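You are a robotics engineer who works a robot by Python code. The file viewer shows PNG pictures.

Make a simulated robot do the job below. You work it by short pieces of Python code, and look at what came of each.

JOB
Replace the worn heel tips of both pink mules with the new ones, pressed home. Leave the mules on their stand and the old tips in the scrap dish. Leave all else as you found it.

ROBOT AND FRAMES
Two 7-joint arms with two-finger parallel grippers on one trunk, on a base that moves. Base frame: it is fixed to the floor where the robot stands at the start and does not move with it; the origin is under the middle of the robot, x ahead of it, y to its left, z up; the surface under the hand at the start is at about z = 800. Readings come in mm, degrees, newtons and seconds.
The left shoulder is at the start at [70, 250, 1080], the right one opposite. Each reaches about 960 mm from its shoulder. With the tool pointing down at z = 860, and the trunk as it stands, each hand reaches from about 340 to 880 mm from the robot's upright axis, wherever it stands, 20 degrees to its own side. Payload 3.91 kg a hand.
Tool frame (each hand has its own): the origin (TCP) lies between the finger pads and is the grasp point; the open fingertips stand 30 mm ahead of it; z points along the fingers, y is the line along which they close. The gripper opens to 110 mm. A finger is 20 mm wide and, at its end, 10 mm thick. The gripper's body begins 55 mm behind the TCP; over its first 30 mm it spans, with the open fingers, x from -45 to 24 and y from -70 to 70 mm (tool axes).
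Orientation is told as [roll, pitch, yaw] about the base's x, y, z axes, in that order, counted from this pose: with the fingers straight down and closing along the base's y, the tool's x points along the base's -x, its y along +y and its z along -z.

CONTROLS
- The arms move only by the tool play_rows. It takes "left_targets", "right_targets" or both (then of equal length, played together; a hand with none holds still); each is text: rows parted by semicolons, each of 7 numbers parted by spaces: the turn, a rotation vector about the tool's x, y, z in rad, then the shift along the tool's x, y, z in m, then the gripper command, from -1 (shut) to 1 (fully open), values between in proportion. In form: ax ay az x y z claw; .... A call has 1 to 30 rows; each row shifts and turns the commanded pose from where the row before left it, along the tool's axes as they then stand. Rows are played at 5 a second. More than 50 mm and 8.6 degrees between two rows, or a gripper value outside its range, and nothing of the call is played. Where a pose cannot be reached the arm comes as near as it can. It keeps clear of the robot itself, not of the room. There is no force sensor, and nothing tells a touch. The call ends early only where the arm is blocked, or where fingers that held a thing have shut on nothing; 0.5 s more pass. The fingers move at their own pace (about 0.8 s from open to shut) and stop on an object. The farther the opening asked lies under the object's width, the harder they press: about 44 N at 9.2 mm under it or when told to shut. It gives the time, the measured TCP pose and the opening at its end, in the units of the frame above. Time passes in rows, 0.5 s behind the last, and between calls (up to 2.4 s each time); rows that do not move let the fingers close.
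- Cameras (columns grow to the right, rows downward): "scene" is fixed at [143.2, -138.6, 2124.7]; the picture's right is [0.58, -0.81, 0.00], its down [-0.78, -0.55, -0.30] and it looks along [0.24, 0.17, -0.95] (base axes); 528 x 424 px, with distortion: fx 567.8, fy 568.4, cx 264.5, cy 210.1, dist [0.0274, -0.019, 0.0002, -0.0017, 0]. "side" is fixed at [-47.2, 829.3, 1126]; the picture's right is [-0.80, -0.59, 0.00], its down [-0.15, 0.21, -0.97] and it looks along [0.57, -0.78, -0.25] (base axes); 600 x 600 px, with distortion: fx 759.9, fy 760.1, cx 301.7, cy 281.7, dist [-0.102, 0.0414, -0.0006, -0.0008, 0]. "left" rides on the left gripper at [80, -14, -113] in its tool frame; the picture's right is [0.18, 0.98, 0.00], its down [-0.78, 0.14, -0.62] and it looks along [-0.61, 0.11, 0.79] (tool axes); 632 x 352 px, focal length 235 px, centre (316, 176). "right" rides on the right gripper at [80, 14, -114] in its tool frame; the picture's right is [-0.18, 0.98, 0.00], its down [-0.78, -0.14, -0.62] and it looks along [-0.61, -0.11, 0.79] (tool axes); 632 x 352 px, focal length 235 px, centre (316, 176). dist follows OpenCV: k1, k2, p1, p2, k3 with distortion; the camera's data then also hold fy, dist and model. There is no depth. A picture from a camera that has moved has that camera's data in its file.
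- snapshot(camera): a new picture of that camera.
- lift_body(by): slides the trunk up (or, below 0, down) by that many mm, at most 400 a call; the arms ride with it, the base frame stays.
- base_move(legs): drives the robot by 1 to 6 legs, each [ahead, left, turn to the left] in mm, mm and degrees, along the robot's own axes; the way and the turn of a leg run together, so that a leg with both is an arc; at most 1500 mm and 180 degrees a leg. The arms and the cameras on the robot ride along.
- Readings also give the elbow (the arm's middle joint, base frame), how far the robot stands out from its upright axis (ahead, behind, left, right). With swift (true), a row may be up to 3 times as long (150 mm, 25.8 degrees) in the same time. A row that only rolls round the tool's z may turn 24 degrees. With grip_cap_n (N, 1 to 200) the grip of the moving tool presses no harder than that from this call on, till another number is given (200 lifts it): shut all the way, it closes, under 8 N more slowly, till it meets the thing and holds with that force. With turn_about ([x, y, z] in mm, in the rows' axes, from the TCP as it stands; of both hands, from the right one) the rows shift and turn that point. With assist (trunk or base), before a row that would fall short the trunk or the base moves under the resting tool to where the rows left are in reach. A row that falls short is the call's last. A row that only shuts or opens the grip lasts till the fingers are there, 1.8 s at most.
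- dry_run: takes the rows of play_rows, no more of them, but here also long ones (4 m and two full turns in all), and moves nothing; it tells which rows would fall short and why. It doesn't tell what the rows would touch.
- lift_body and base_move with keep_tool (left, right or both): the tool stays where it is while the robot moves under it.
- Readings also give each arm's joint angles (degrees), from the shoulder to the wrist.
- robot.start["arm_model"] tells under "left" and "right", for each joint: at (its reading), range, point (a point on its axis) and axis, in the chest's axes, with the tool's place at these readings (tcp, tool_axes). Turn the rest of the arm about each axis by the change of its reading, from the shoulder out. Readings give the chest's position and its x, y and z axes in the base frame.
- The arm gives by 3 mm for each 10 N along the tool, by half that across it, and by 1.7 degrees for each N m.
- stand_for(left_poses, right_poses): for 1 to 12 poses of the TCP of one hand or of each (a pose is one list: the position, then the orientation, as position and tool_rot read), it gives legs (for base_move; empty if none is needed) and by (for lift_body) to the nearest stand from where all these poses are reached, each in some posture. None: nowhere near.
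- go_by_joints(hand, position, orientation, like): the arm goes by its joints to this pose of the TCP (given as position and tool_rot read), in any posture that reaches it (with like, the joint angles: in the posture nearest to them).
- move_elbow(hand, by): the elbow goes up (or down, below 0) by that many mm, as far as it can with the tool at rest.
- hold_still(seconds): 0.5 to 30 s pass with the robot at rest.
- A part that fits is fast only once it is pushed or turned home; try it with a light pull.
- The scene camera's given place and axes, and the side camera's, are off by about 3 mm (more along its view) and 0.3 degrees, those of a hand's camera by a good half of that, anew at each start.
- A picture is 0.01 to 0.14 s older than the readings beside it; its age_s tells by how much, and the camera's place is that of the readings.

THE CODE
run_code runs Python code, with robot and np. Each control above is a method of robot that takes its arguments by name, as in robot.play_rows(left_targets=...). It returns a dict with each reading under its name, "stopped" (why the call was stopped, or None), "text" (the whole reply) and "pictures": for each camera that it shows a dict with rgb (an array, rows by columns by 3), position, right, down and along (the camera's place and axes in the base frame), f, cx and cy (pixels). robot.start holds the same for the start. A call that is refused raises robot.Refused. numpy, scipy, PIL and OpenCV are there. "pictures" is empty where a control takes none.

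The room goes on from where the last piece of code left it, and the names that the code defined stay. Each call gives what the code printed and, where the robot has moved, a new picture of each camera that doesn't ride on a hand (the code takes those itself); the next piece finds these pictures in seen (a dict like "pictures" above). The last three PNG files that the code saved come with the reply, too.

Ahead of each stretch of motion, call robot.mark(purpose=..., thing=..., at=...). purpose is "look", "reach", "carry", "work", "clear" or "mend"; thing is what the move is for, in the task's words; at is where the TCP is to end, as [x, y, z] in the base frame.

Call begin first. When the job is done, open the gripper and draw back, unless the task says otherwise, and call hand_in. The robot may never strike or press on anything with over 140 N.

Request:
begin()

```text
The code runs in /workdir/runs/start0.
t: 0.0
left_position: [517.3, 461.7, 1137.3]
left_tool_rot: [-0.1, 0.3, 0.1]
left_width: 110.0
left_joint angles: [120.8, 67.6, -91.6, 95.0, 104.8, -115.4, 30.6]
left_elbow: [215.8, 610.7, 1167.0]
right_position: [588.0, -21.4, 1044.4]
right_tool_rot: [-0.2, 0.1, -0.1]
right_width: 109.9
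right_joint angles: [91.6, 16.3, -68.5, 88.0, -89.3, 111.9, -107.9]
right_elbow: [459.4, -342.8, 1097.9]
trunk travel left (down, up): [-515.0, 425.0]
robot x, y, heading: [1.7, -0.1, -0.3]
stands out: [637.0, 290.0, 684.0, 422.0]
chest position: [3.6, 1.7, 1080.0]
chest axes: [[1.0, 0.0, -0.0039], [0.0, 1.0, -0.0015], [0.0039, 0.0015, 1.0]]
at 0 s; pictures: scene, side
```

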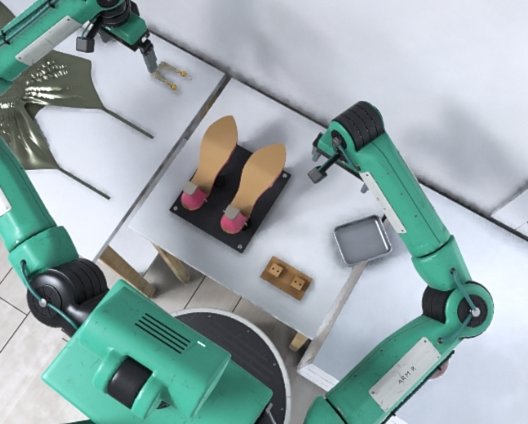

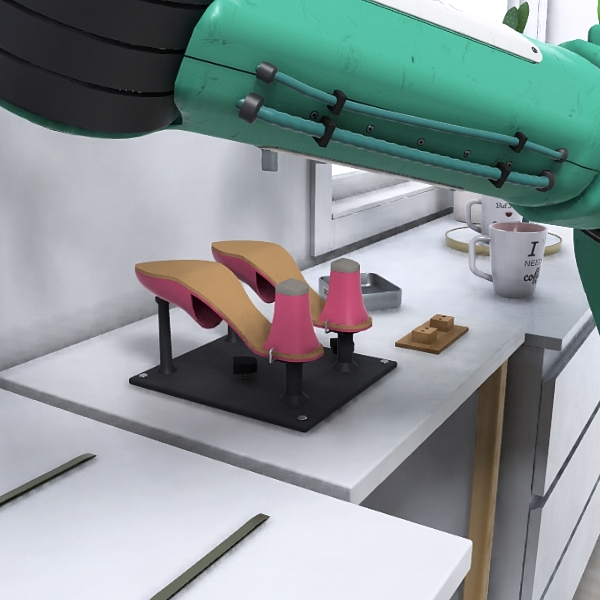

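```python
from PIL import Image
import cv2
print(robot.start.keys())
P=robot.start['pictures']
print({k:{a:b for a,b in v.items() if a!='rgb'} for k,v in P.items()})
def crop(p,box,s,name):
    im=Image.fromarray(p['rgb'] if isinstance(p,dict) else p).crop(box)
    im=im.resize((int(im.width*s),int(im.height*s)),Image.BICUBIC); im.save(name)
crop(P['scene'],(150,90,410,320),4,'a.png')
crop(P['side'],(220,220,500,440),4,'b.png')
r=robot.snapshot(camera='right'); R0=r['pictures']['right']
l=robot.snapshot(camera='left'); L0=l['pictures']['left']
Image.fromarray(np.vstack([L0['rgb'],R0['rgb']])).resize((1264,1408),Image.BICUBIC).save('c.png')
print(r['text'])
print(robot.start['arm_model'])
```

```text
dict_keys(['stopped', 'text', 't', 'left_position', 'left_tool_rot', 'left_width', 'left_joint angles', 'left_elbow', 'right_position', 'right_tool_rot', 'right_width', 'right_joint angles', 'right_elbow', 'trunk travel left (down, up)', 'robot x, y, heading', 'stands out', 'chest position', 'chest axes', 'pictures', 'arm_model'])
{'scene': {'position': array([ 143.2, -138.6, 2124.7]), 'right': array([ 0.5805, -0.8143,  0.    ]), 'down': array([-0.7776, -0.5543, -0.2969]), 'along': array([ 0.2418,  0.1723, -0.9549]), 'f': 567.8, 'cx': 264.5, 'cy': 210.1, 'fy': 568.4, 'dist': array([ 0.0274, -0.019 ,  0.0002, -0.0017,  0.    ]), 'model': 'radial', 'age_s': 0.025}, 'right': {'position': array([ 507.3,   -7.7, 1158.8]), 'right': array([ 0.1779,  0.9841, -0.002 ]), 'down': array([ 0.7771, -0.1392,  0.6137]), 'along': array([ 0.6036, -0.1107, -0.7895]), 'f': 235.4, 'cx': 316.0, 'cy': 176.0, 'age_s': 0.028}, 'left': {'position': array([ 436.1,  448.6, 1251.3]), 'right': array([-0.1799,  0.9836, -0.0015]), 'down': array([0.7759, 0.1429, 0.6145]), 'along': array([ 0.6047,  0.1094, -0.7889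]), 'f': 235.4, 'cx': 316.0, 'cy': 176.0, 'age_s': 0.03}, 'side': {'position': array([ -47.2,  829.3, 1126. ]), 'right': array([-0.8047, -0.5937,  0.    ]), 'down': array([-0.1513,  0.2051, -0.967 ]), 'along': array([ 0.5741, -0.7781, -0.2548]), 'f': 759.9, 'cx': 301.7, 'cy': 281.7, 'fy': 760.1, 'dist': array([-0.102 ,  0.0414, -0.0006, -0.0008,  0.    ]), 'model': 'radial', 'age_s': 0.041}}
taken
{'left': {'at': [120.8, 67.62, -91.64, 94.96, 104.83, -115.35, 30.56], 'range': [[-66.0, 170.0], [-23.0, 147.0], [-147.0, 147.0], [2.0, 144.0], [-164.0, 164.0], [-115.0, 115.0], [-172.0, 172.0]], 'point': [[65.8, 172.8, 0.9], [65.8, 248.4, 1.0], [104.9, 359.3, 24.7], [212.4, 610.5, 89.0], [312.2, 573.8, 145.0], [507.3, 458.2, 253.8], [507.7, 458.3, 198.8]], 'axis': [[0.0, -1.0, -0.0015], [-0.5154, -0.0013, 0.857], [-0.3263, -0.9244, -0.1976], [0.4925, 0.0122, -0.8702], [-0.7756, 0.4597, -0.4325], [-0.5077, -0.8615, -0.0052], [-0.0068, -0.0021, 1.0]], 'slides': [False, False, False, False, False, False, False], 'tcp': [508.6, 458.6, 63.8], 'tool_axes': [[-1.0, -0.0009, -0.0068], [-0.0009, 1.0, 0.002], [0.0068, 0.0021, -1.0]]}, 'right': {'at': [91.64, 16.28, -68.55, 87.96, -89.28, 111.87, -107.9], 'range': [[-66.0, 170.0], [-23.0, 147.0], [-147.0, 147.0], [2.0, 144.0], [-164.0, 164.0], [-115.0, 115.0], [-172.0, 172.0]], 'point': [[65.8, -176.0, 0.3], [65.8, -251.6, 0.2], [180.9, -285.3, 3.9], [454.5, -346.0, 20.0], [507.0, -247.7, 64.9], [578.2, -25.7, 159.6], [578.6, -25.6, 104.6]], 'axis': [[0.0, -1.0, -0.0015], [0.0325, 0.0015, -0.9995], [0.9594, -0.2804, 0.0307], [-0.1327, -0.3524, 0.9264], [0.2829, 0.8823, 0.3762], [-0.9515, 0.3076, -0.0058], [0.0067, 0.002, -1.0]], 'slides': [False, False, False, False, False, False, False], 'tcp': [579.5, -25.4, -30.4], 'tool_axes': [[-1.0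, 0.0002, -0.0067], [0.0001, 1.0, 0.002], [0.0067, 0.002, -1.0]]}}
at 0 s; pictures: a.png, b.png, c.png
```

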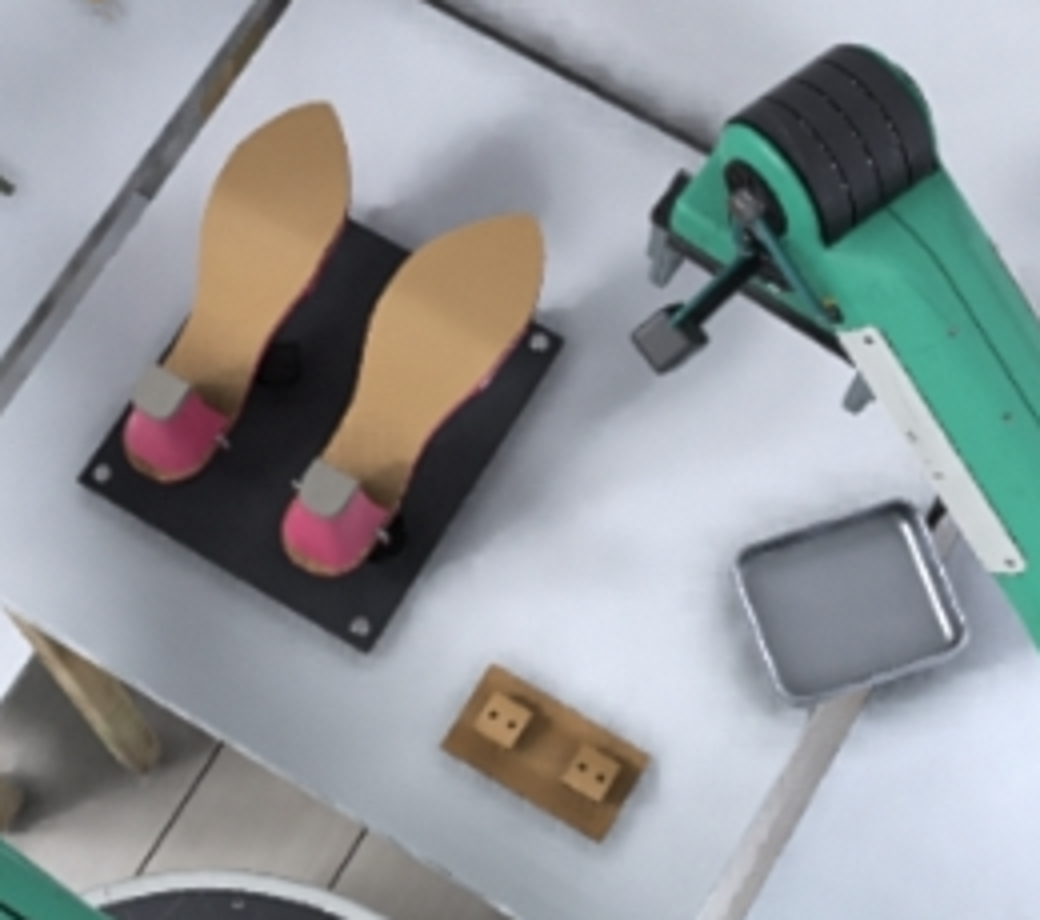

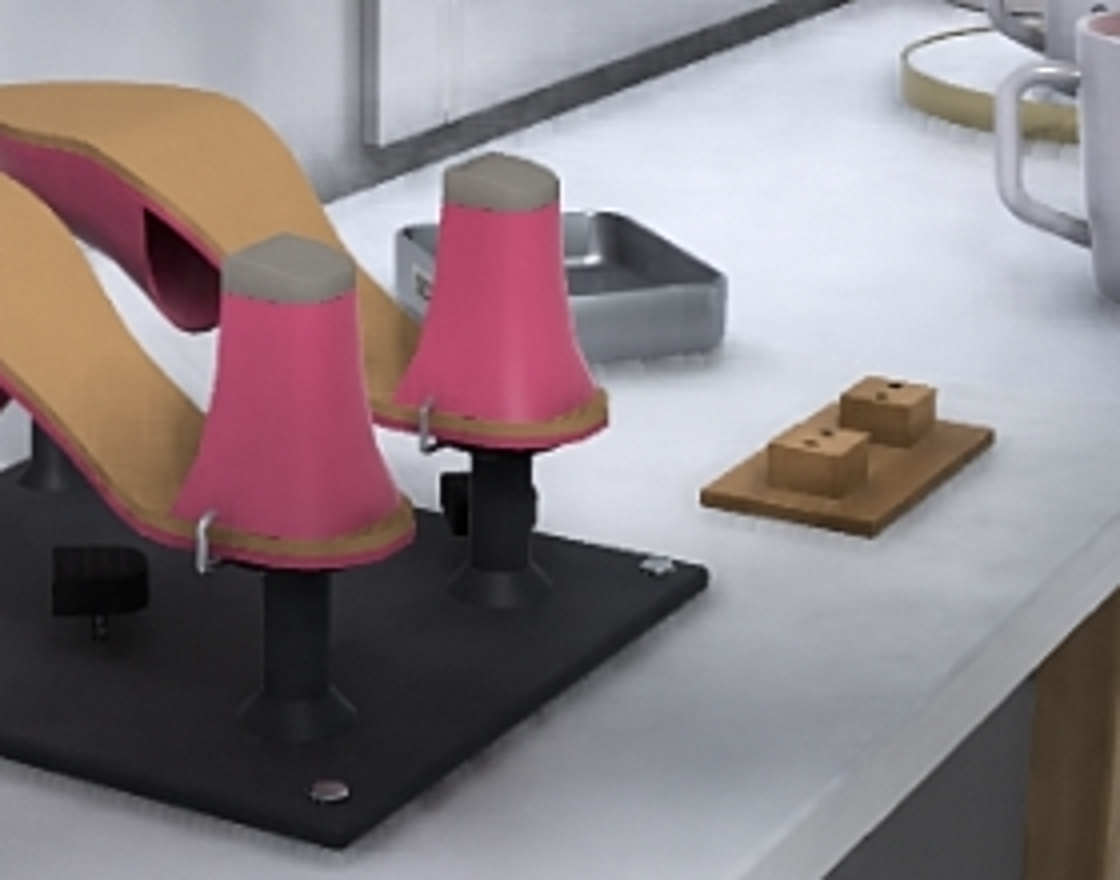

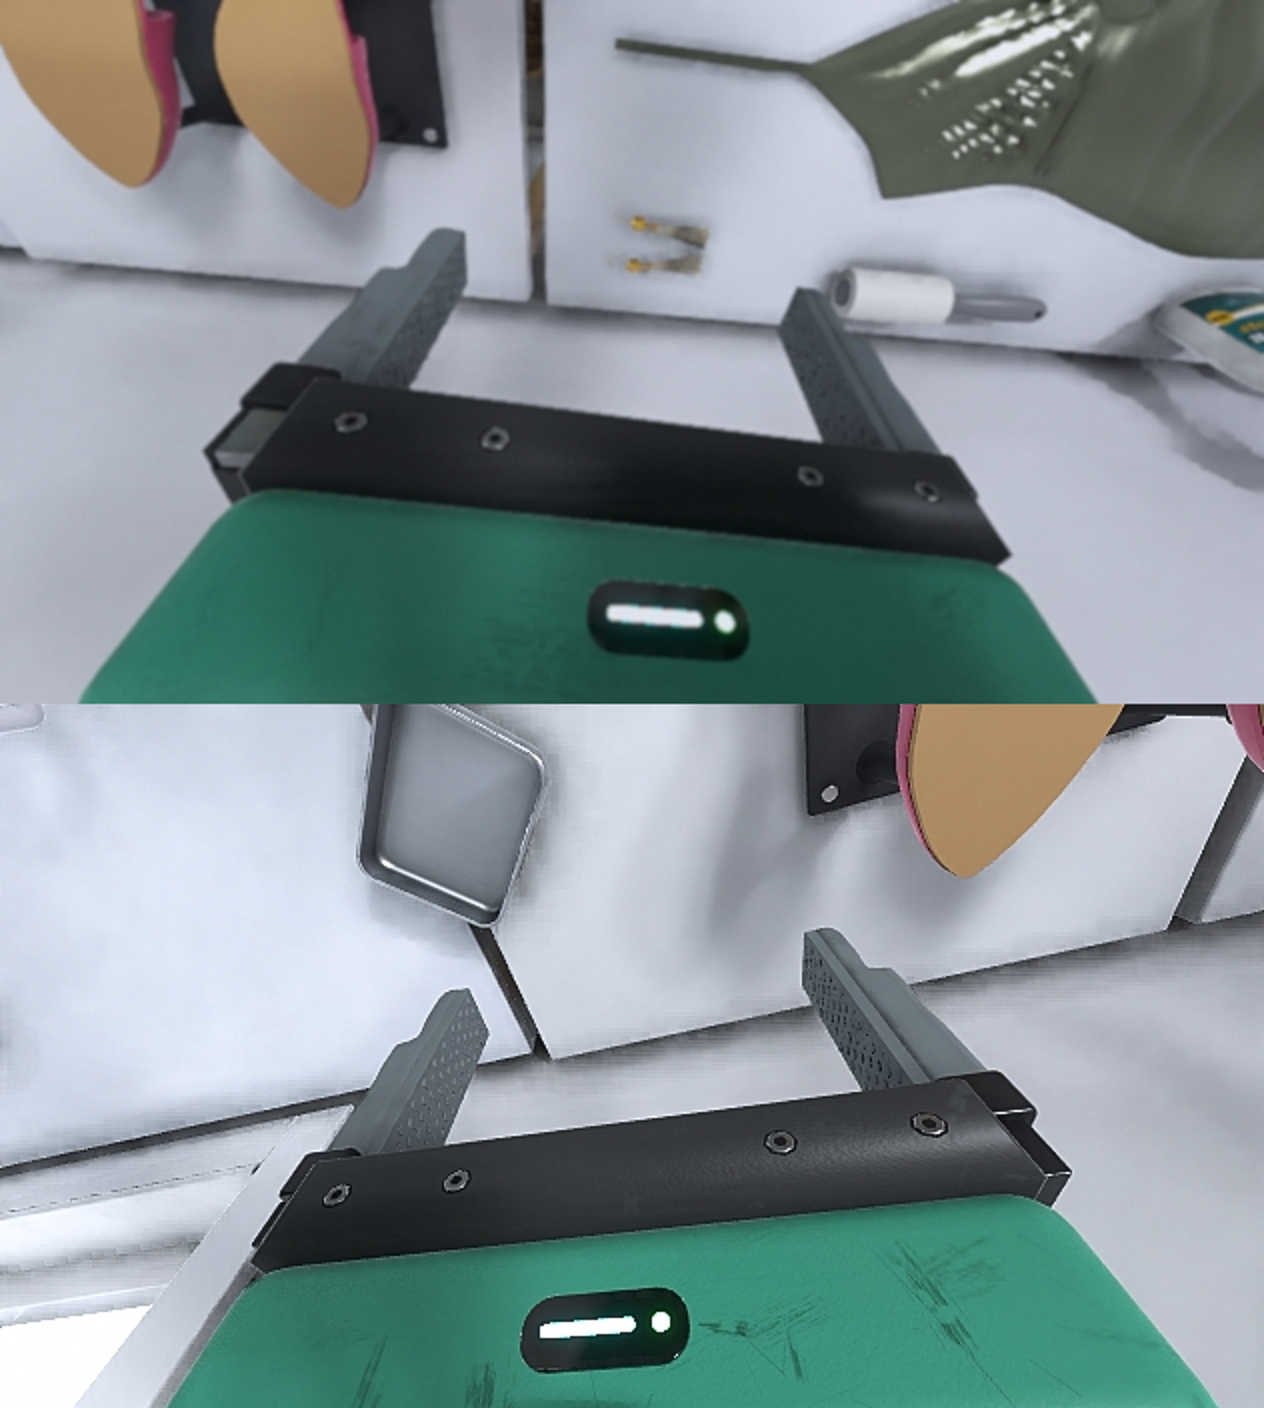

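```python
def ray(p,u,v):
    if 'dist' in p:
        K=np.array([[p['f'],0,p['cx']],[0,p['fy'],p['cy']],[0,0,1]])
        x,y=cv2.undistortPoints(np.array([[[u,v]]],float),K,np.array(p['dist']))[0,0]
    else:
        x=(u-p['cx'])/p['f']; y=(v-p['cy'])/p['f']
    d=x*p['right']+y*p['down']+p['along']
    return np.array(p['position'],float),d/np.linalg.norm(d)
def proj(p,X):
    X=np.atleast_2d(np.array(X,float))-p['position']
    c=np.stack([X@p['right'],X@p['down'],X@p['along']],1)
    K=np.array([[p['f'],0,p['cx']],[0,p.get('fy',p['f']),p['cy']],[0,0,1]])
    uv,_=cv2.projectPoints(c,np.zeros(3),np.zeros(3),K,np.array(p.get('dist',np.zeros(5)),float))
    return uv[:,0]
def tri(*obs):
    A=np.zeros((3,3));b=np.zeros(3);rs=[]
    for p,u,v in obs:
        o,d=ray(p,u,v);M=np.eye(3)-np.outer(d,d);A+=M;b+=M@o;rs.append((o,M))
    X=np.linalg.solve(A,b)
    return X.round(1),[round(float(np.linalg.norm(M@(X-o))),1) for o,M in rs]
def onz(p,u,v,z):
    o,d=ray(p,u,v);return (o+d*(z-o[2])/d[2]).round(1)
S,D=P['scene'],P['side']
sc=lambda x,y:(S,150+x/4-.5,90+y/4-.5)
sd=lambda x,y:(D,220+x/4-.5,220+y/4-.5)
print('black1',tri(sc(280,362),sd(100,570)))
print('black2',tri(sc(388,538),sd(488,495)))
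print('heelL',tri(sc(160,392),sd(288,255)))
print('heelR',tri(sc(327,488),sd(500,172)))
print('hold1',tri(sc(502,718),sd(818,438)))
print('hold2',tri(sc(590,771),sd(888,390)))
print('screw',tri(sc(101,472),sd(329,791)),tri(sc(360,626),sd(656,565)))
g=lambda p:(255*(p['rgb']/255.)**0.5).astype(np.uint8)
crop(g(S),(165,150,275,260),9,'a.png')
crop(g(D),(220,300,380,420),7,'b.png')
crop(D,(380,295,480,365),10,'c.png')
```

```text
black1 (array([472.1, 230.3, 825.3]), [1.2, 1.2])
black2 (array([421.1, 111.8, 824.2]), [1.8, 1.8])
heelL (array([393.7, 245. , 930.7]), [2.5, 2.5])
heelR (array([402.5, 135.8, 930.1]), [2.2, 2.2])
hold1 (array([372.4,  -5.8, 820.2]), [1.7, 1.7])
hold2 (array([376.8, -65.1, 820.4]), [1.9, 1.9])
screw (array([356.3, 280.5, 809.3]), [1.1, 1.1]) (array([371.2,  96.5, 808.4]), [2.2, 2.2])
at 0 s; pictures: a.png, b.png, c.png
```

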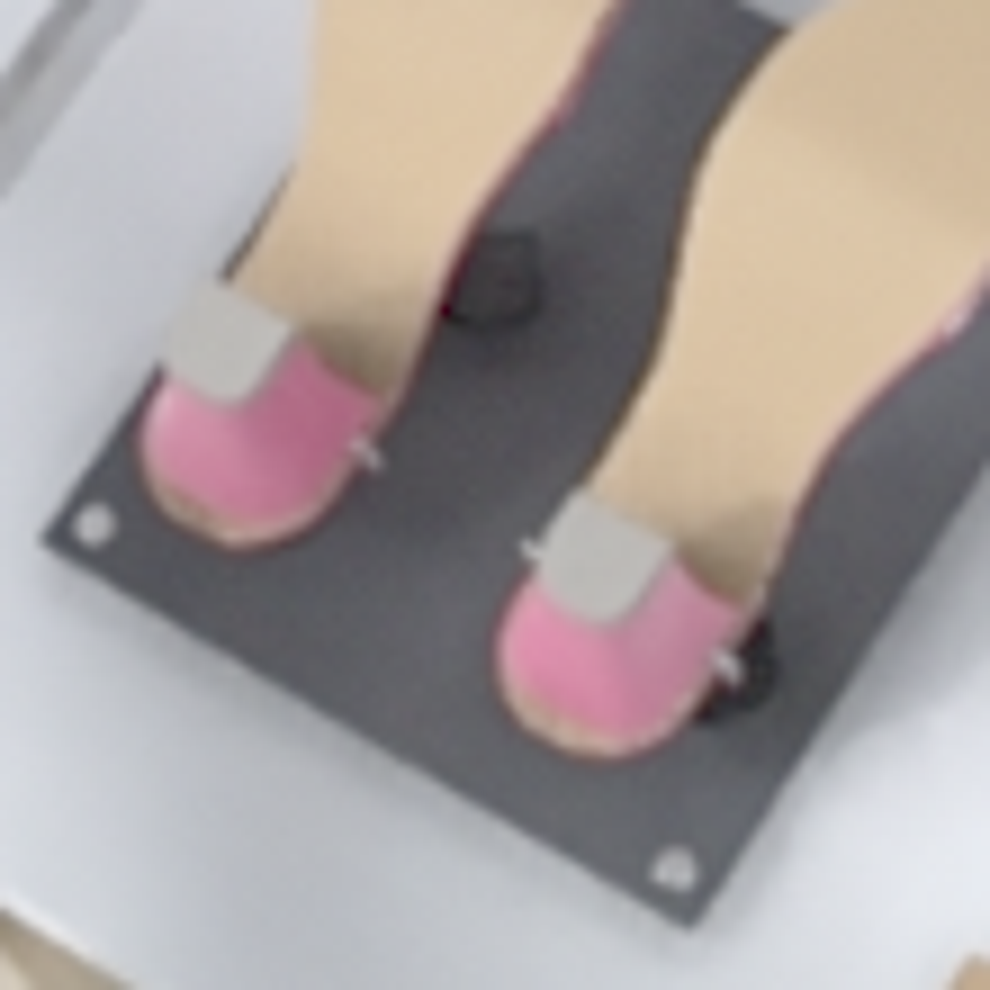

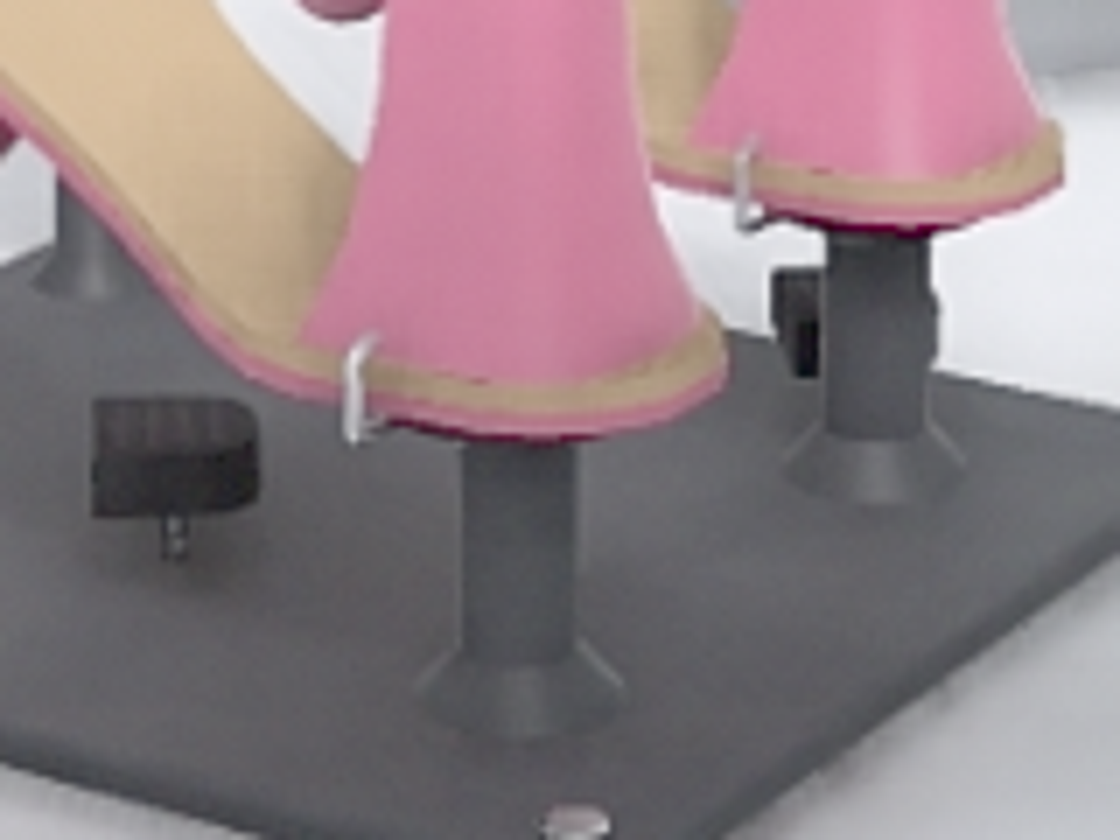

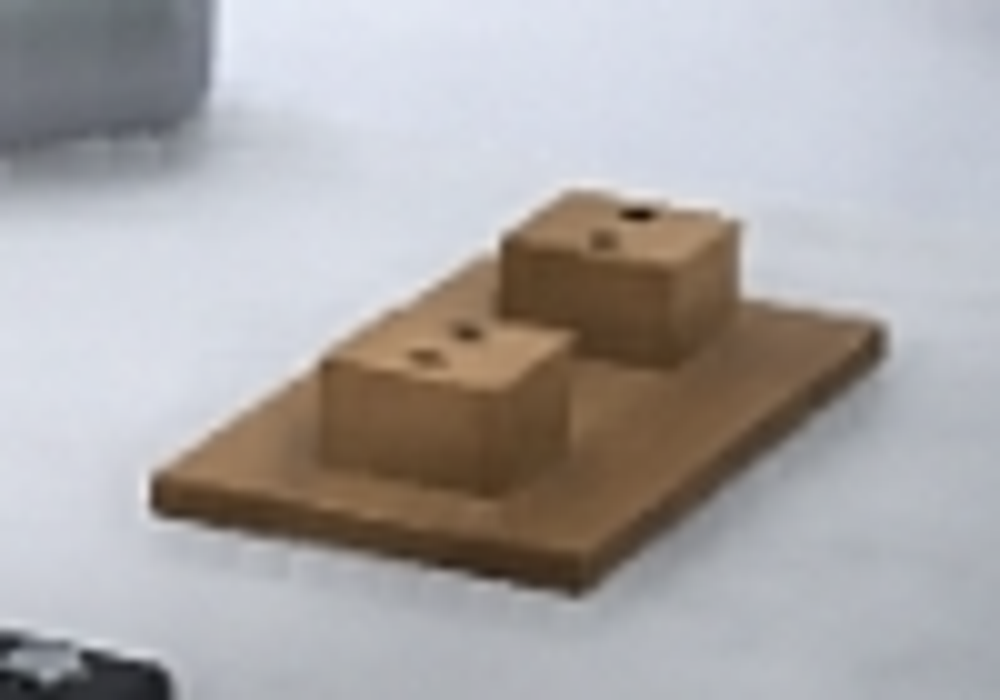

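```python
from scipy.spatial.transform import Rotation as Ro, Slerp
from scipy.interpolate import PchipInterpolator
RD=np.diag([-1.,1,-1])
def rpy2R(a): return Ro.from_euler('xyz',a,degrees=True).as_matrix()@RD
def R2rpy(R): return Ro.from_matrix(R@RD).as_euler('xyz',degrees=True).round(2)
st=robot.start
cmd={h:[np.array(st[h+'_position'],float),rpy2R(st[h+'_tool_rot']),110.] for h in('left','right')}
last=st; LOG=[]
def meas(h,r=None):
    r=r or last
    return np.array(r[h+'_position'],float),rpy2R(r[h+'_tool_rot'])
def plan(h,wps,v=150,w=30,hold=0,n=None):
    # wps: list of (pos,R or None,width or None); smooth path through them
    p0,R0_,g0=cmd[h]; ps=[p0];Rs=[R0_];gs=[g0]
    for p,R,g in wps:
        ps.append(ps[-1] if p is None else np.array(p,float));Rs.append(Rs[-1] if R is None else R);gs.append(gs[-1] if g is None else g)
    T=[0]
    for i in range(1,len(ps)):
        a=np.degrees(Ro.from_matrix(Rs[i-1].T@Rs[i]).magnitude())
        T.append(T[-1]+max(np.linalg.norm(ps[i]-ps[i-1])/v,a/w,1e-3))
    T=np.array(T); N=n or max(1,int(np.ceil(T[-1]*5*1.25)))
    s=np.arange(1,N+1)/N; a=0.2
    e=np.where(s<a,s*s/(2*a),np.where(s>1-a,1-a-(1-s)**2/(2*a),s-a/2))/(1-a)
    tt=np.clip(e*T[-1],0,T[-1])
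    PP=PchipInterpolator(T,np.array(ps))(tt); RR=Slerp(T,Ro.from_matrix(np.array(Rs)))(tt).as_matrix(); GG=np.interp(tt,T,gs)
    out=list(zip(PP,RR,GG)); out+= [out[-1]]*hold
    return out
def rows(h,seq,start=None):
    p,R=(start or cmd[h])[:2]; o=[]
    for q,Q,g in seq:
        rv=Ro.from_matrix(R.T@Q).as_rotvec(); d=R.T@(q-p)/1000
        o.append(' '.join('%.6f'%x for x in [*rv,*d,np.clip(g/55-1,-1,1)])); p,R=q,Q
    return ';'.join(o)
def play(h,seq,**kw):
    global last
    for i in range(0,len(seq),30):
        ch=seq[i:i+30]
        r=robot.play_rows(**{h+'_targets':rows(h,ch)},**kw); last=r; LOG.append(r)
        cmd[h]=[ch[-1][0].copy(),ch[-1][1].copy(),float(ch[-1][2])]
        if r['stopped']: print('STOPPED',r['text']);break
    p,R=meas(h)
    print(h,'t',r['t'],'pos',p,'rot',r[h+'_tool_rot'],'w',r[h+'_width'],'| err',(p-cmd[h][0]).round(1),np.degrees(Ro.from_matrix(R@cmd[h][1].T).as_rotvec()).round(2),'q',r[h+'_joint angles'])
    return r
def go(h,wps,v=150,w=30,hold=0,n=None,**kw): return play(h,plan(h,wps,v,w,hold,n),**kw)
def dry(h,wps,**k):
    seq=plan(h,wps,n=25); print(robot.dry_run(**{h+'_targets':rows(h,seq)})['text'])
Ry=rpy2R([0,0,4.6])
dry('right',[([425,85,1010],Ry,60),([402,136,990],Ry,50),([402,136,955],Ry,50),([402,136,1000],Ry,50),([394,245,1000],Ry,50),([394,245,955],Ry,50)])
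robot.mark(purpose='reach',thing='worn heel tip of the right mule',at=[402,136,956])
r=go('right',[([425,85,1010],Ry,60)])
print(r['text']); print(r['pictures'].keys())
A1=r['pictures'].get('right') or robot.snapshot(camera='right')['pictures']['right']
crop(A1,(0,0,632,352),2.5,'a.png')
```

```text
every row is in reach
right t 3.1 pos [ 423.5   81.3 1013.1] rot [-0.1, 0.0, 4.6] w 58.7 | err [-1.5 -3.7  3.1] [-0.1  -0.01 -0.  ] q [100.9, 7.8, -81.6, 106.0, -77.1, 96.4, -85.0]
t: 3.1
left_position: [516.8, 461.6, 1137.1]
left_tool_rot: [-0.1, 0.3, 0.0]
left_width: 110.0
left_joint angles: [120.8, 67.6, -91.6, 95.0, 104.9, -115.4, 30.6]
left_elbow: [215.8, 610.7, 1167.0]
right_position: [423.5, 81.3, 1013.1]
right_tool_rot: [-0.1, 0.0, 4.6]
right_width: 58.7
right_joint angles: [100.9, 7.8, -81.6, 106.0, -77.1, 96.4, -85.0]
right_elbow: [461.4, -285.7, 1158.8]
right joints allow a turn about the tool's z of: [310.0, -80.0]
trunk travel left (down, up): [-515.0, 425.0]
robot x, y, heading: [1.7, -0.1, -0.3]
stands out: [574.0, 290.0, 685.0, 348.0]
chest position: [3.2, 2.0, 1080.0]
chest axes: [[1.0, 0.0, -0.0036], [0.0, 1.0, -0.0018], [0.0036, 0.0018, 1.0]]
dict_keys([])
at 3 s; pictures: scene, side, a.png
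```

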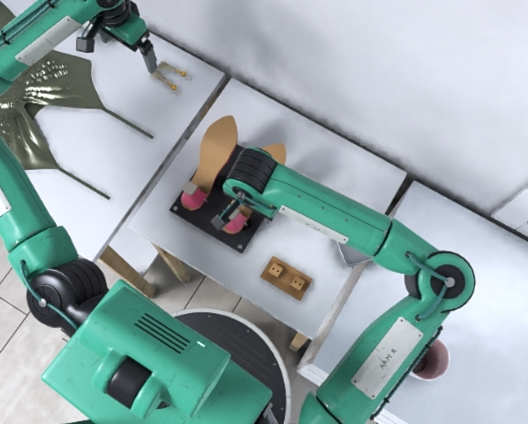

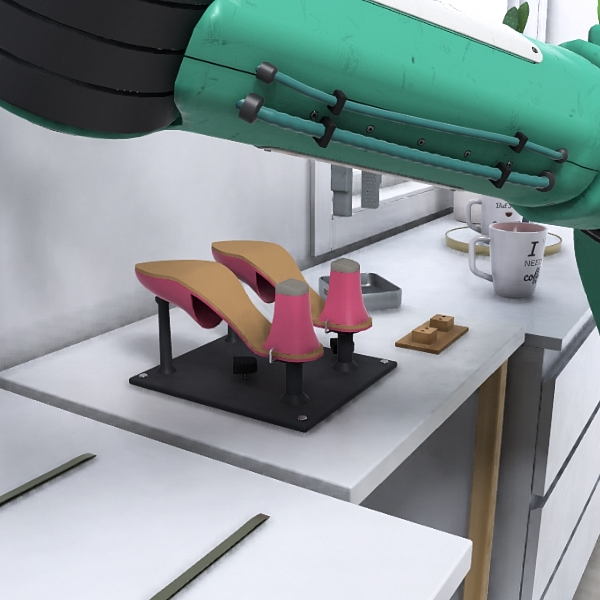

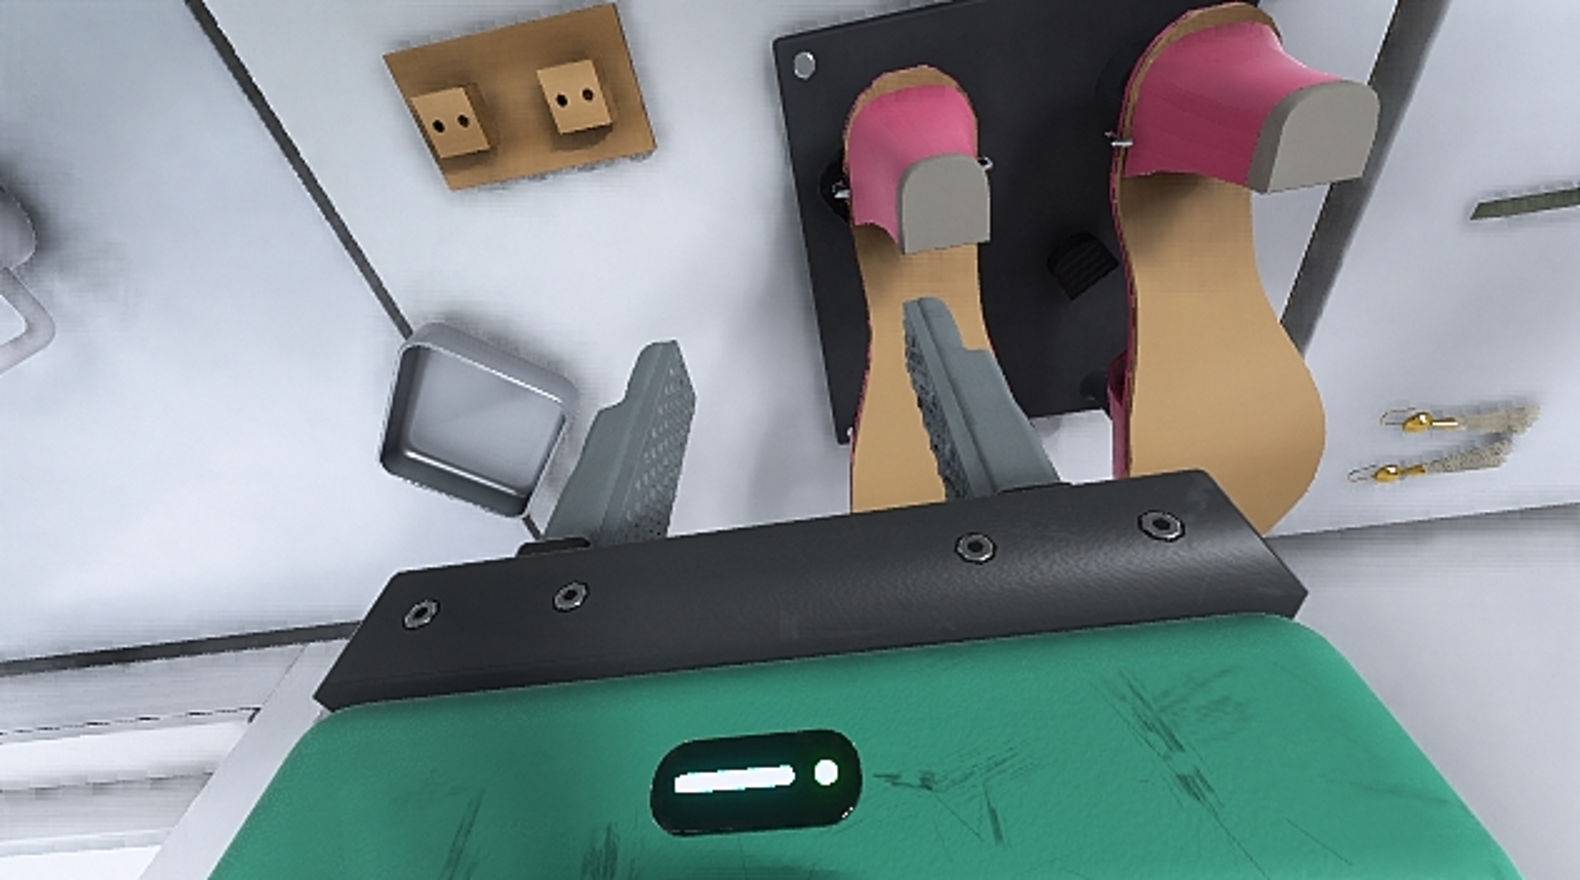

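```python
from PIL import ImageDraw
def snap(c):
    r=robot.snapshot(camera=c); p=r['pictures'][c]; p=dict(p)
    if c in('left','right'): p['tcp'],p['R']=meas(c)
    return p
r=robot.snapshot(camera='right'); print({k:v for k,v in r.items() if k!='pictures'})
A1=snap('right'); print({k:v for k,v in A1.items() if k!='rgb'})
print(A1['R'].T@(A1['position']-A1['tcp']))
def zoom(p,box,s,name=None,gam=1.,pts=None,lines=None,step=10,gain=1.):
    a=np.clip(255*(gain*p['rgb']/255.)**gam,0,255).astype(np.uint8)
    im=Image.fromarray(a).crop(box); im=im.resize((int(im.width*s),int(im.height*s)),Image.BICUBIC); d=ImageDraw.Draw(im)
    f=lambda u,v:((u-box[0]+.5)*s,(v-box[1]+.5)*s)
    for u in range(-(-box[0]//step)*step,box[2],step):
        x,_=f(u,0); d.line([x,0,x,8],fill='yellow'); d.text((x+2,8),str(u),fill='red')
    for v in range(-(-box[1]//step)*step,box[3],step):
        _,y=f(0,v); d.line([0,y,8,y],fill='yellow'); d.text((10,y-4),str(v),fill='red')
        for u in range(-(-box[0]//step)*step,box[2],step):
            x,_=f(u,0); d.point([x,y],fill='cyan')
    if pts is not None:
        for u,v in proj(p,pts):
            x,y=f(u,v); d.ellipse([x-2,y-2,x+2,y+2],outline='lime')
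    for L in lines or []:
        d.line([f(u,v) for u,v in proj(p,L)],fill='lime')
    if name: im.save(name)
    return im
D1=seen['side']
zoom(A1,(320,20,460,130),9,'a.png',0.6)
zoom(A1,(480,20,570,90),12,'b.png',0.8)
zoom(D1,(265,160,395,310),8,'c.png')
```

```text
{'stopped': None, 'text': 'taken', 'taken': ''}
{'position': array([ 342.3,   89.6, 1124.9]), 'right': array([ 0.0969,  0.9953, -0.0033]), 'down': array([ 0.7836, -0.0743,  0.6167]), 'along': array([ 0.6136, -0.0623, -0.7872]), 'f': 235.4, 'cx': 316.0, 'cy': 176.0, 'age_s': 0.019, 'tcp': array([ 423.5,   81.3, 1013.1]), 'R': array([[-9.96778878e-01, -8.01988022e-02,  1.39973458e-04],
       [-8.01989243e-02,  9.96777360e-01, -1.73970645e-03],
       [ 0.00000000e+00, -1.74532837e-03, -9.99998477e-01]])}
[  80.27279386   14.59026712 -111.82563513]
at 3 s; pictures: a.png, b.png, c.png
```

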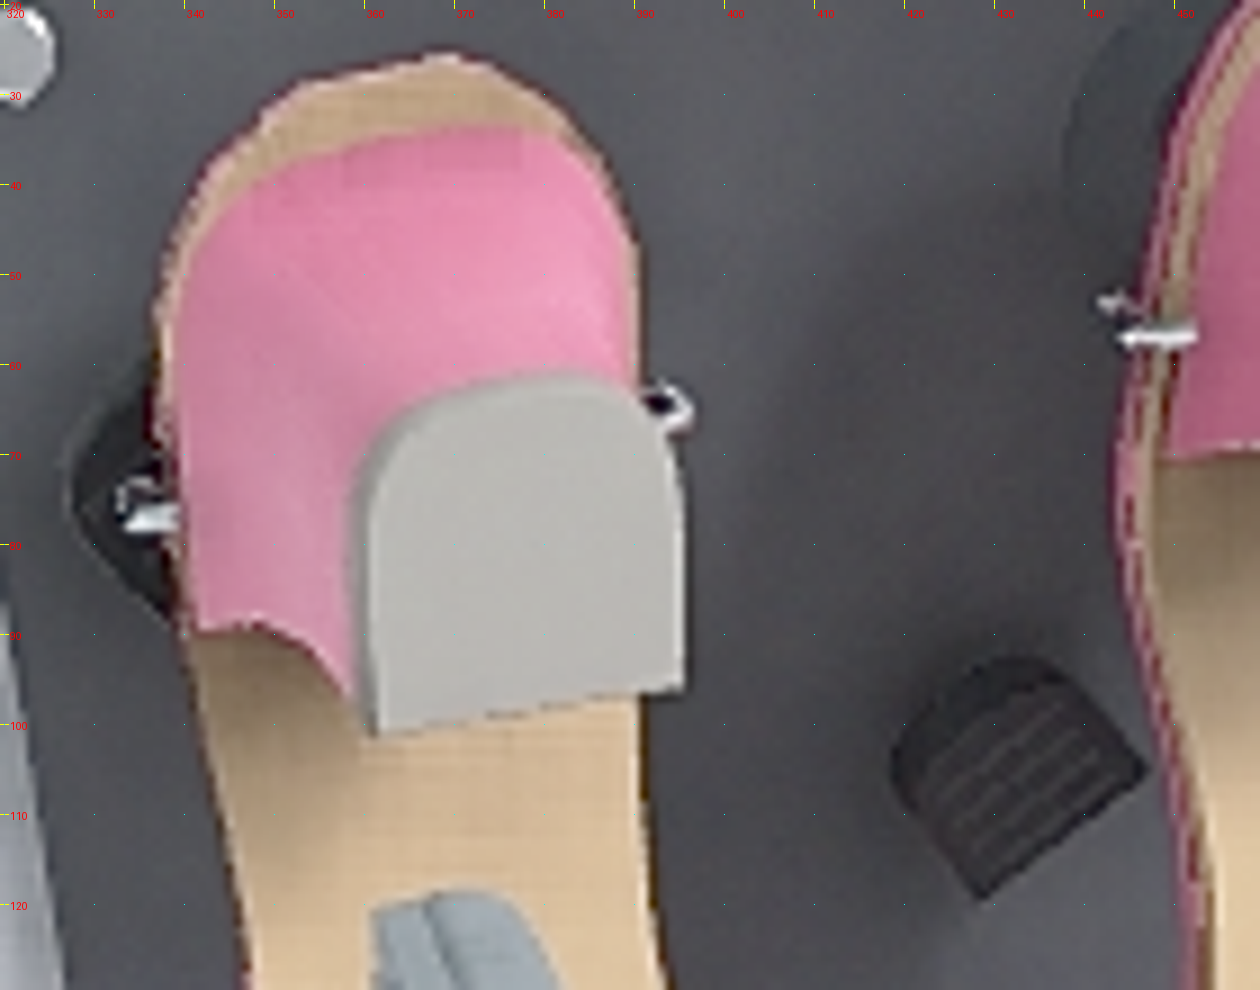

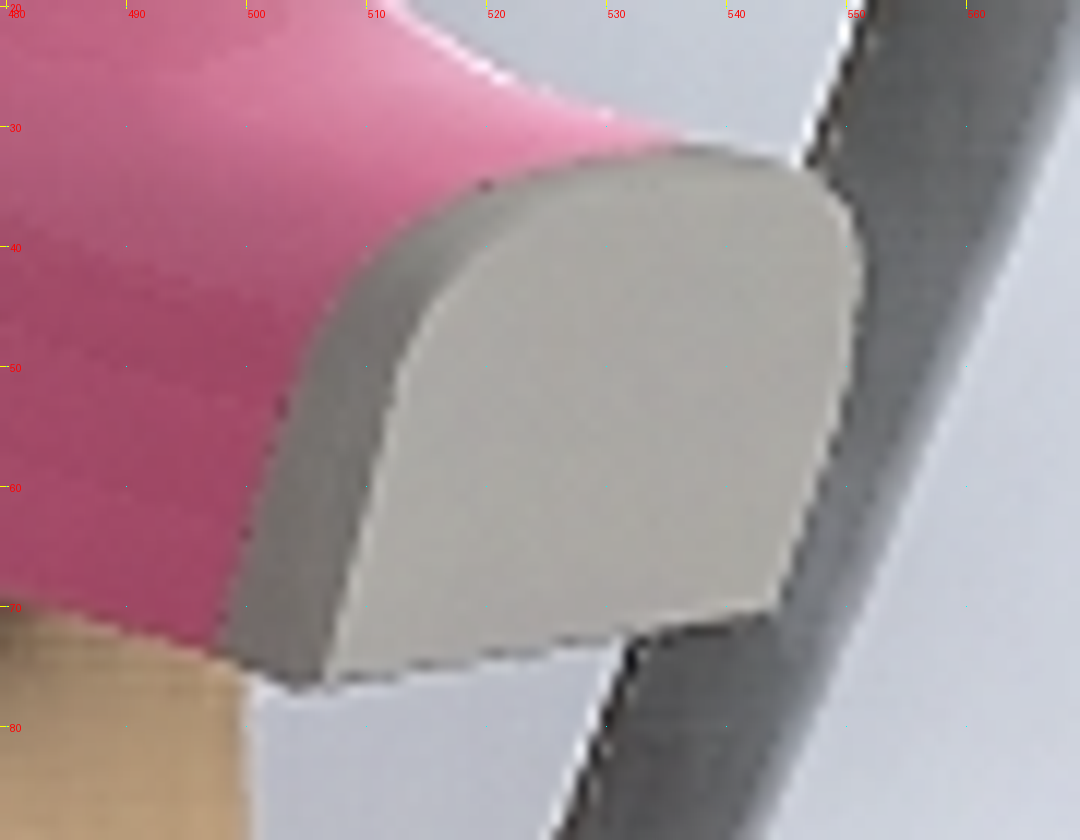

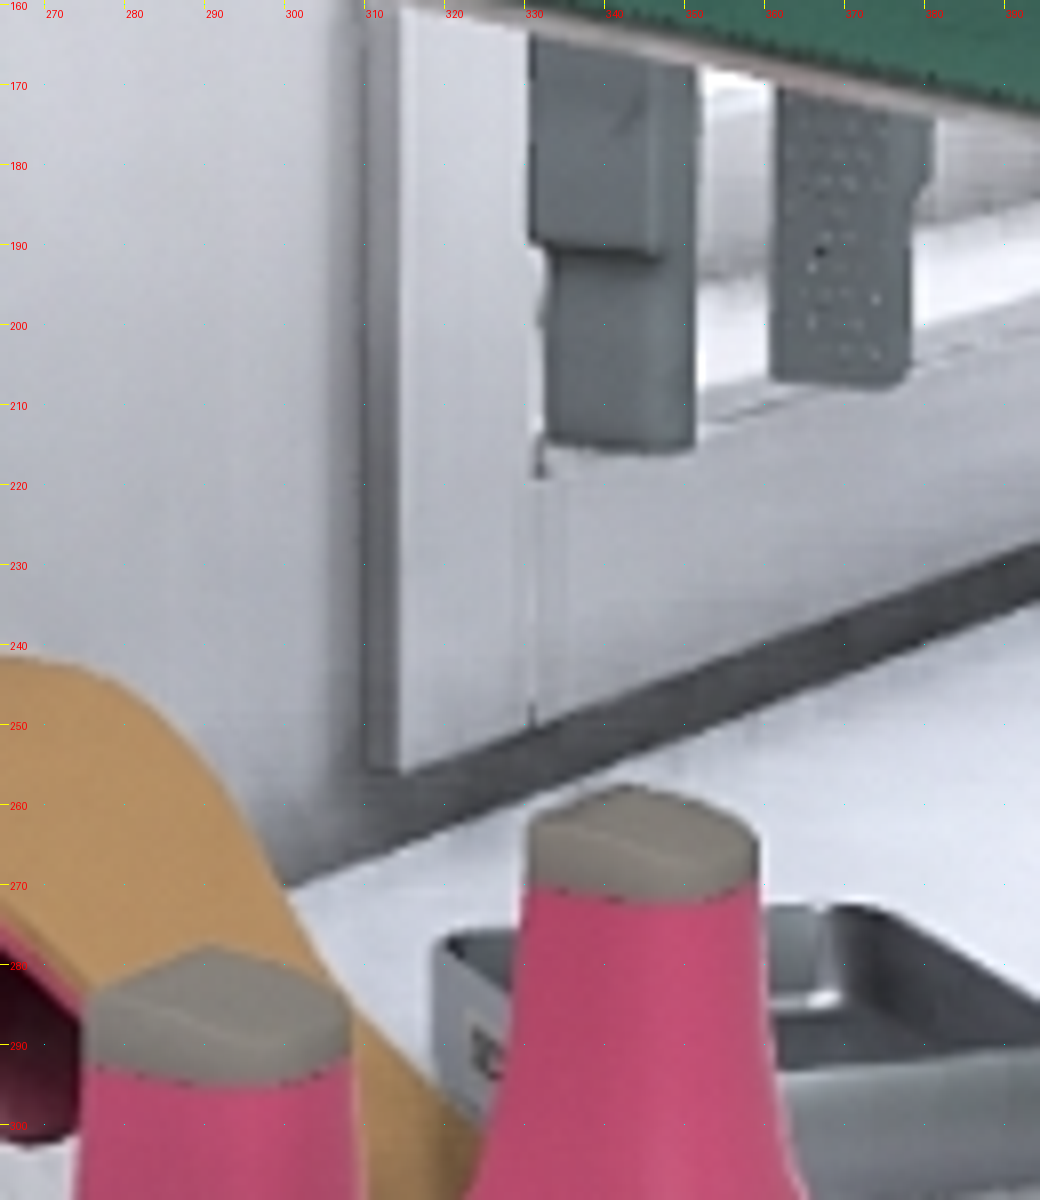

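```python
camR=lambda p:np.array([p['right'],p['down'],p['along']]).T
HC={}
for h in('left','right'):
    p,R=meas(h,robot.start); c=P[h]
    HC[h]=(R.T@(c['position']-p),R.T@camR(c)); print(h,HC[h][0].round(2),HC[h][1].round(4))
def snap(c):
    p=dict(robot.snapshot(camera=c)['pictures'][c])
    if c in HC:
        R=Ro.from_matrix(camR(p)@HC[c][1].T).as_matrix(); p['R']=R; p['tcp']=p['position']-R@HC[c][0]
    return p
for i in range(3):
    a=snap('right'); print(a['position'],a['tcp'].round(1),R2rpy(a['R']))
print(R0['position'],L0['position'])
print('R tip front-left',tri((A1,395.3,96),(D1,331,262)),'front-right',tri((A1,361.8,101.3),(D1,343,257.5)))
print('L tip front-left',tri((A1,544,70),(D1,275.5,283.5)),'front-right',tri((A1,506.5,76.5),(D1,291,277.8)))
print('black1 fl',tri((A1,447,105),(D1,220+94/7-.5,300+455/7-.5)),'fr',tri((A1,428.5,119.3),(D1,220+95/7-.5,300+399/7-.5)))
print('screw',tri((A1,321.3,26),sd(656,565)),tri((A1,321.3,26),sc(360,626)))
print('hold',tri((A1,229.3,38.5),sd(818,438)),tri((A1,229.3,38.5),sc(502,718)))
def fingers(p,R,w):
    L=[]
    for s in(1,-1):
        L.append(np.array([p+R@np.array([x,s*w/2,z]) for x,z in[(10,-20),(10,30),(-10,30),(-10,-20)]]))
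    return L
zoom(D1,(265,160,395,310),8,'c.png',lines=fingers(a['tcp'],a['R'],58.7))
zoom(a,(220,90,440,230),6,'b.png',lines=fingers(a['tcp'],a['R'],58.7))
```

```text
left [  81.82  -13.16 -113.55] [[ 1.782e-01 -7.729e-01 -6.090e-01]
 [ 9.839e-01  1.405e-01  1.097e-01]
 [ 7.000e-04 -6.188e-01  7.855e-01]]
right [  80.92   13.16 -114.31] [[-0.1762 -0.7763 -0.6052]
 [ 0.9844 -0.14   -0.1069]
 [-0.0017 -0.6146  0.7888]]
[ 342.3   89.6 1124.9] [ 424.3   82.4 1010.8] [-0.31 -0.1   4.59]
[ 342.3   89.6 1124.9] [ 424.3   82.4 1010.8] [-0.31 -0.1   4.59]
[ 342.3   89.6 1124.9] [ 424.3   82.4 1010.8] [-0.31 -0.1   4.59]
[ 507.3   -7.7 1158.8] [ 436.1  448.6 1251.3]
R tip front-left (array([415.7, 147.2, 931.7]), [0.2, 0.2]) front-right (array([417.6, 120. , 931.5]), [0.1, 0.1])
L tip front-left (array([406.3, 258.4, 932.1]), [0.0, 0.0]) front-right (array([408.1, 231.3, 932.3]), [0.4, 0.4])
black1 fl (array([474.9, 247.2, 826.9]), [0.8, 0.8]) fr (array([492.7, 227.2, 826.5]), [0.4, 0.4])
screw (array([374.8,  92.2, 806.8]), [1.2, 1.2]) (array([370. ,  92.6, 818.7]), [2.7, 2.7])
hold (array([375.9, -12.7, 818.2]), [1.7, 1.7]) (array([370.8,  -8.1, 833. ]), [2.2, 2.2])
at 3 s; pictures: c.png, b.png
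```

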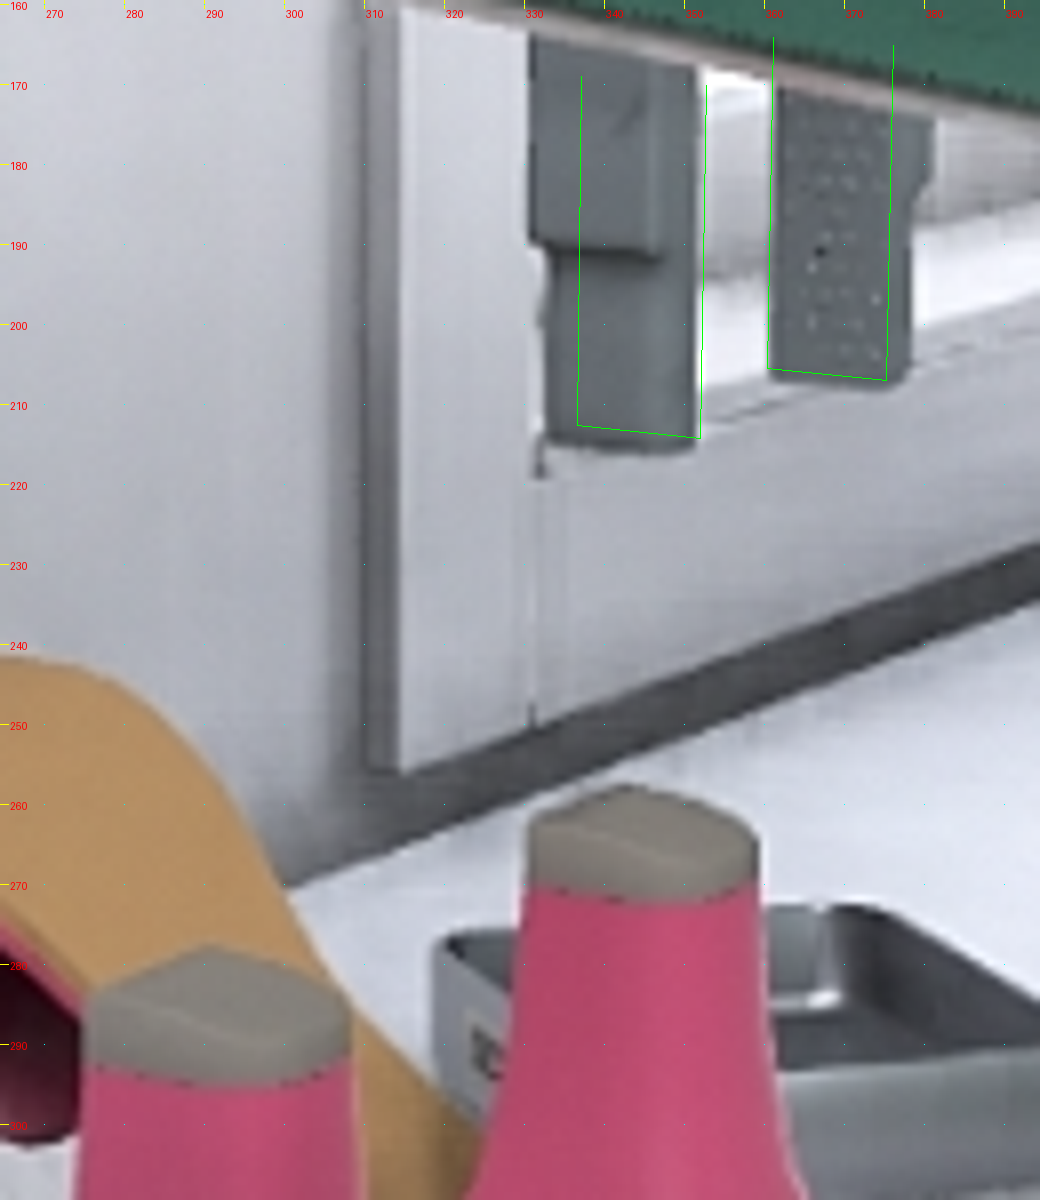

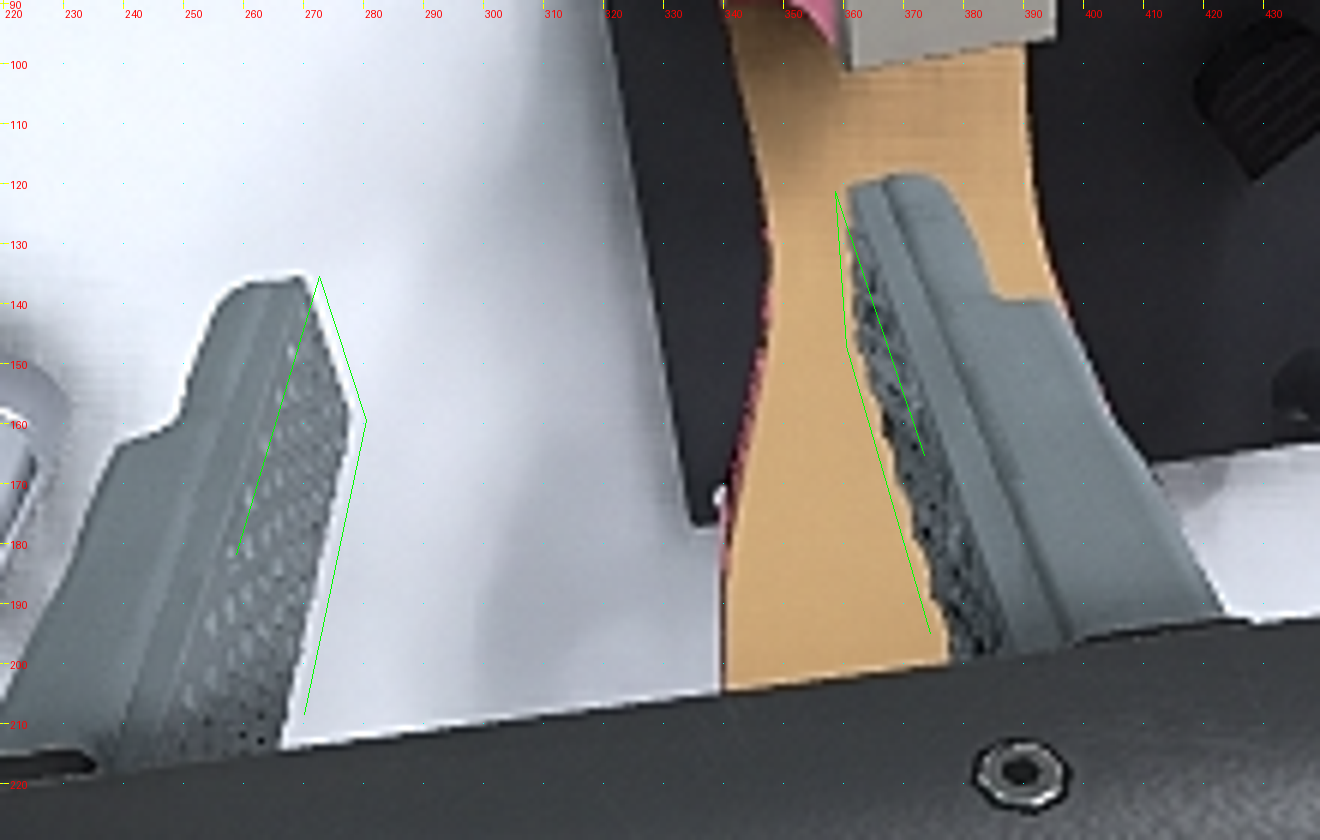

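```python
HC['right']=(np.array([80.4,13.9,-113.7]),HC['right'][1]); HC['left']=(np.array([80.4,-13.8,-113.3]),HC['left'][1])
def sync(h):
    a=snap(h); cmd[h][0]=a['tcp'].copy(); cmd[h][1]=a['R'].copy(); print('cam pose',a['tcp'].round(1),R2rpy(a['R'])); return a
def look(h):
    a=snap(h); print('cam pose',a['tcp'].round(1),R2rpy(a['R']),'err',(a['tcp']-cmd[h][0]).round(1)); return a
A1=sync('right')
r=go('right',[([406,128,990],Ry,45),([404,132.7,972],Ry,42)],v=100)
A2=look('right'); D2=snap('side')
zoom(A2,(240,60,400,190),7,'a.png',lines=fingers(A2['tcp'],A2['R'],r['right_width']),pts=[[415.7,147.2,931.7],[417.6,120,931.5]])
zoom(D2,(265,160,395,310),7,'b.png',lines=fingers(A2['tcp'],A2['R'],r['right_width']))
zoom(A2,(0,0,632,352),2.5,'c.png',0.7,step=50)
```

```text
cam pose [ 423.8   81.6 1011.4] [-0.31 -0.1   4.59]
right t 4.5 pos [402.4 133.9 971.6] rot [0.1, 0.1, 4.7] w 43.8 | err [-1.6  1.2 -0.4] [0.09 0.11 0.1 ] q [99.1, 0.3, -85.3, 103.0, -80.2, 92.4, -81.3]
cam pose [404.  134.2 972.3] [-0.02  0.02  4.47] err [-0.   1.5  0.3]
at 5 s; pictures: scene, side, a.png, b.png, c.png
```

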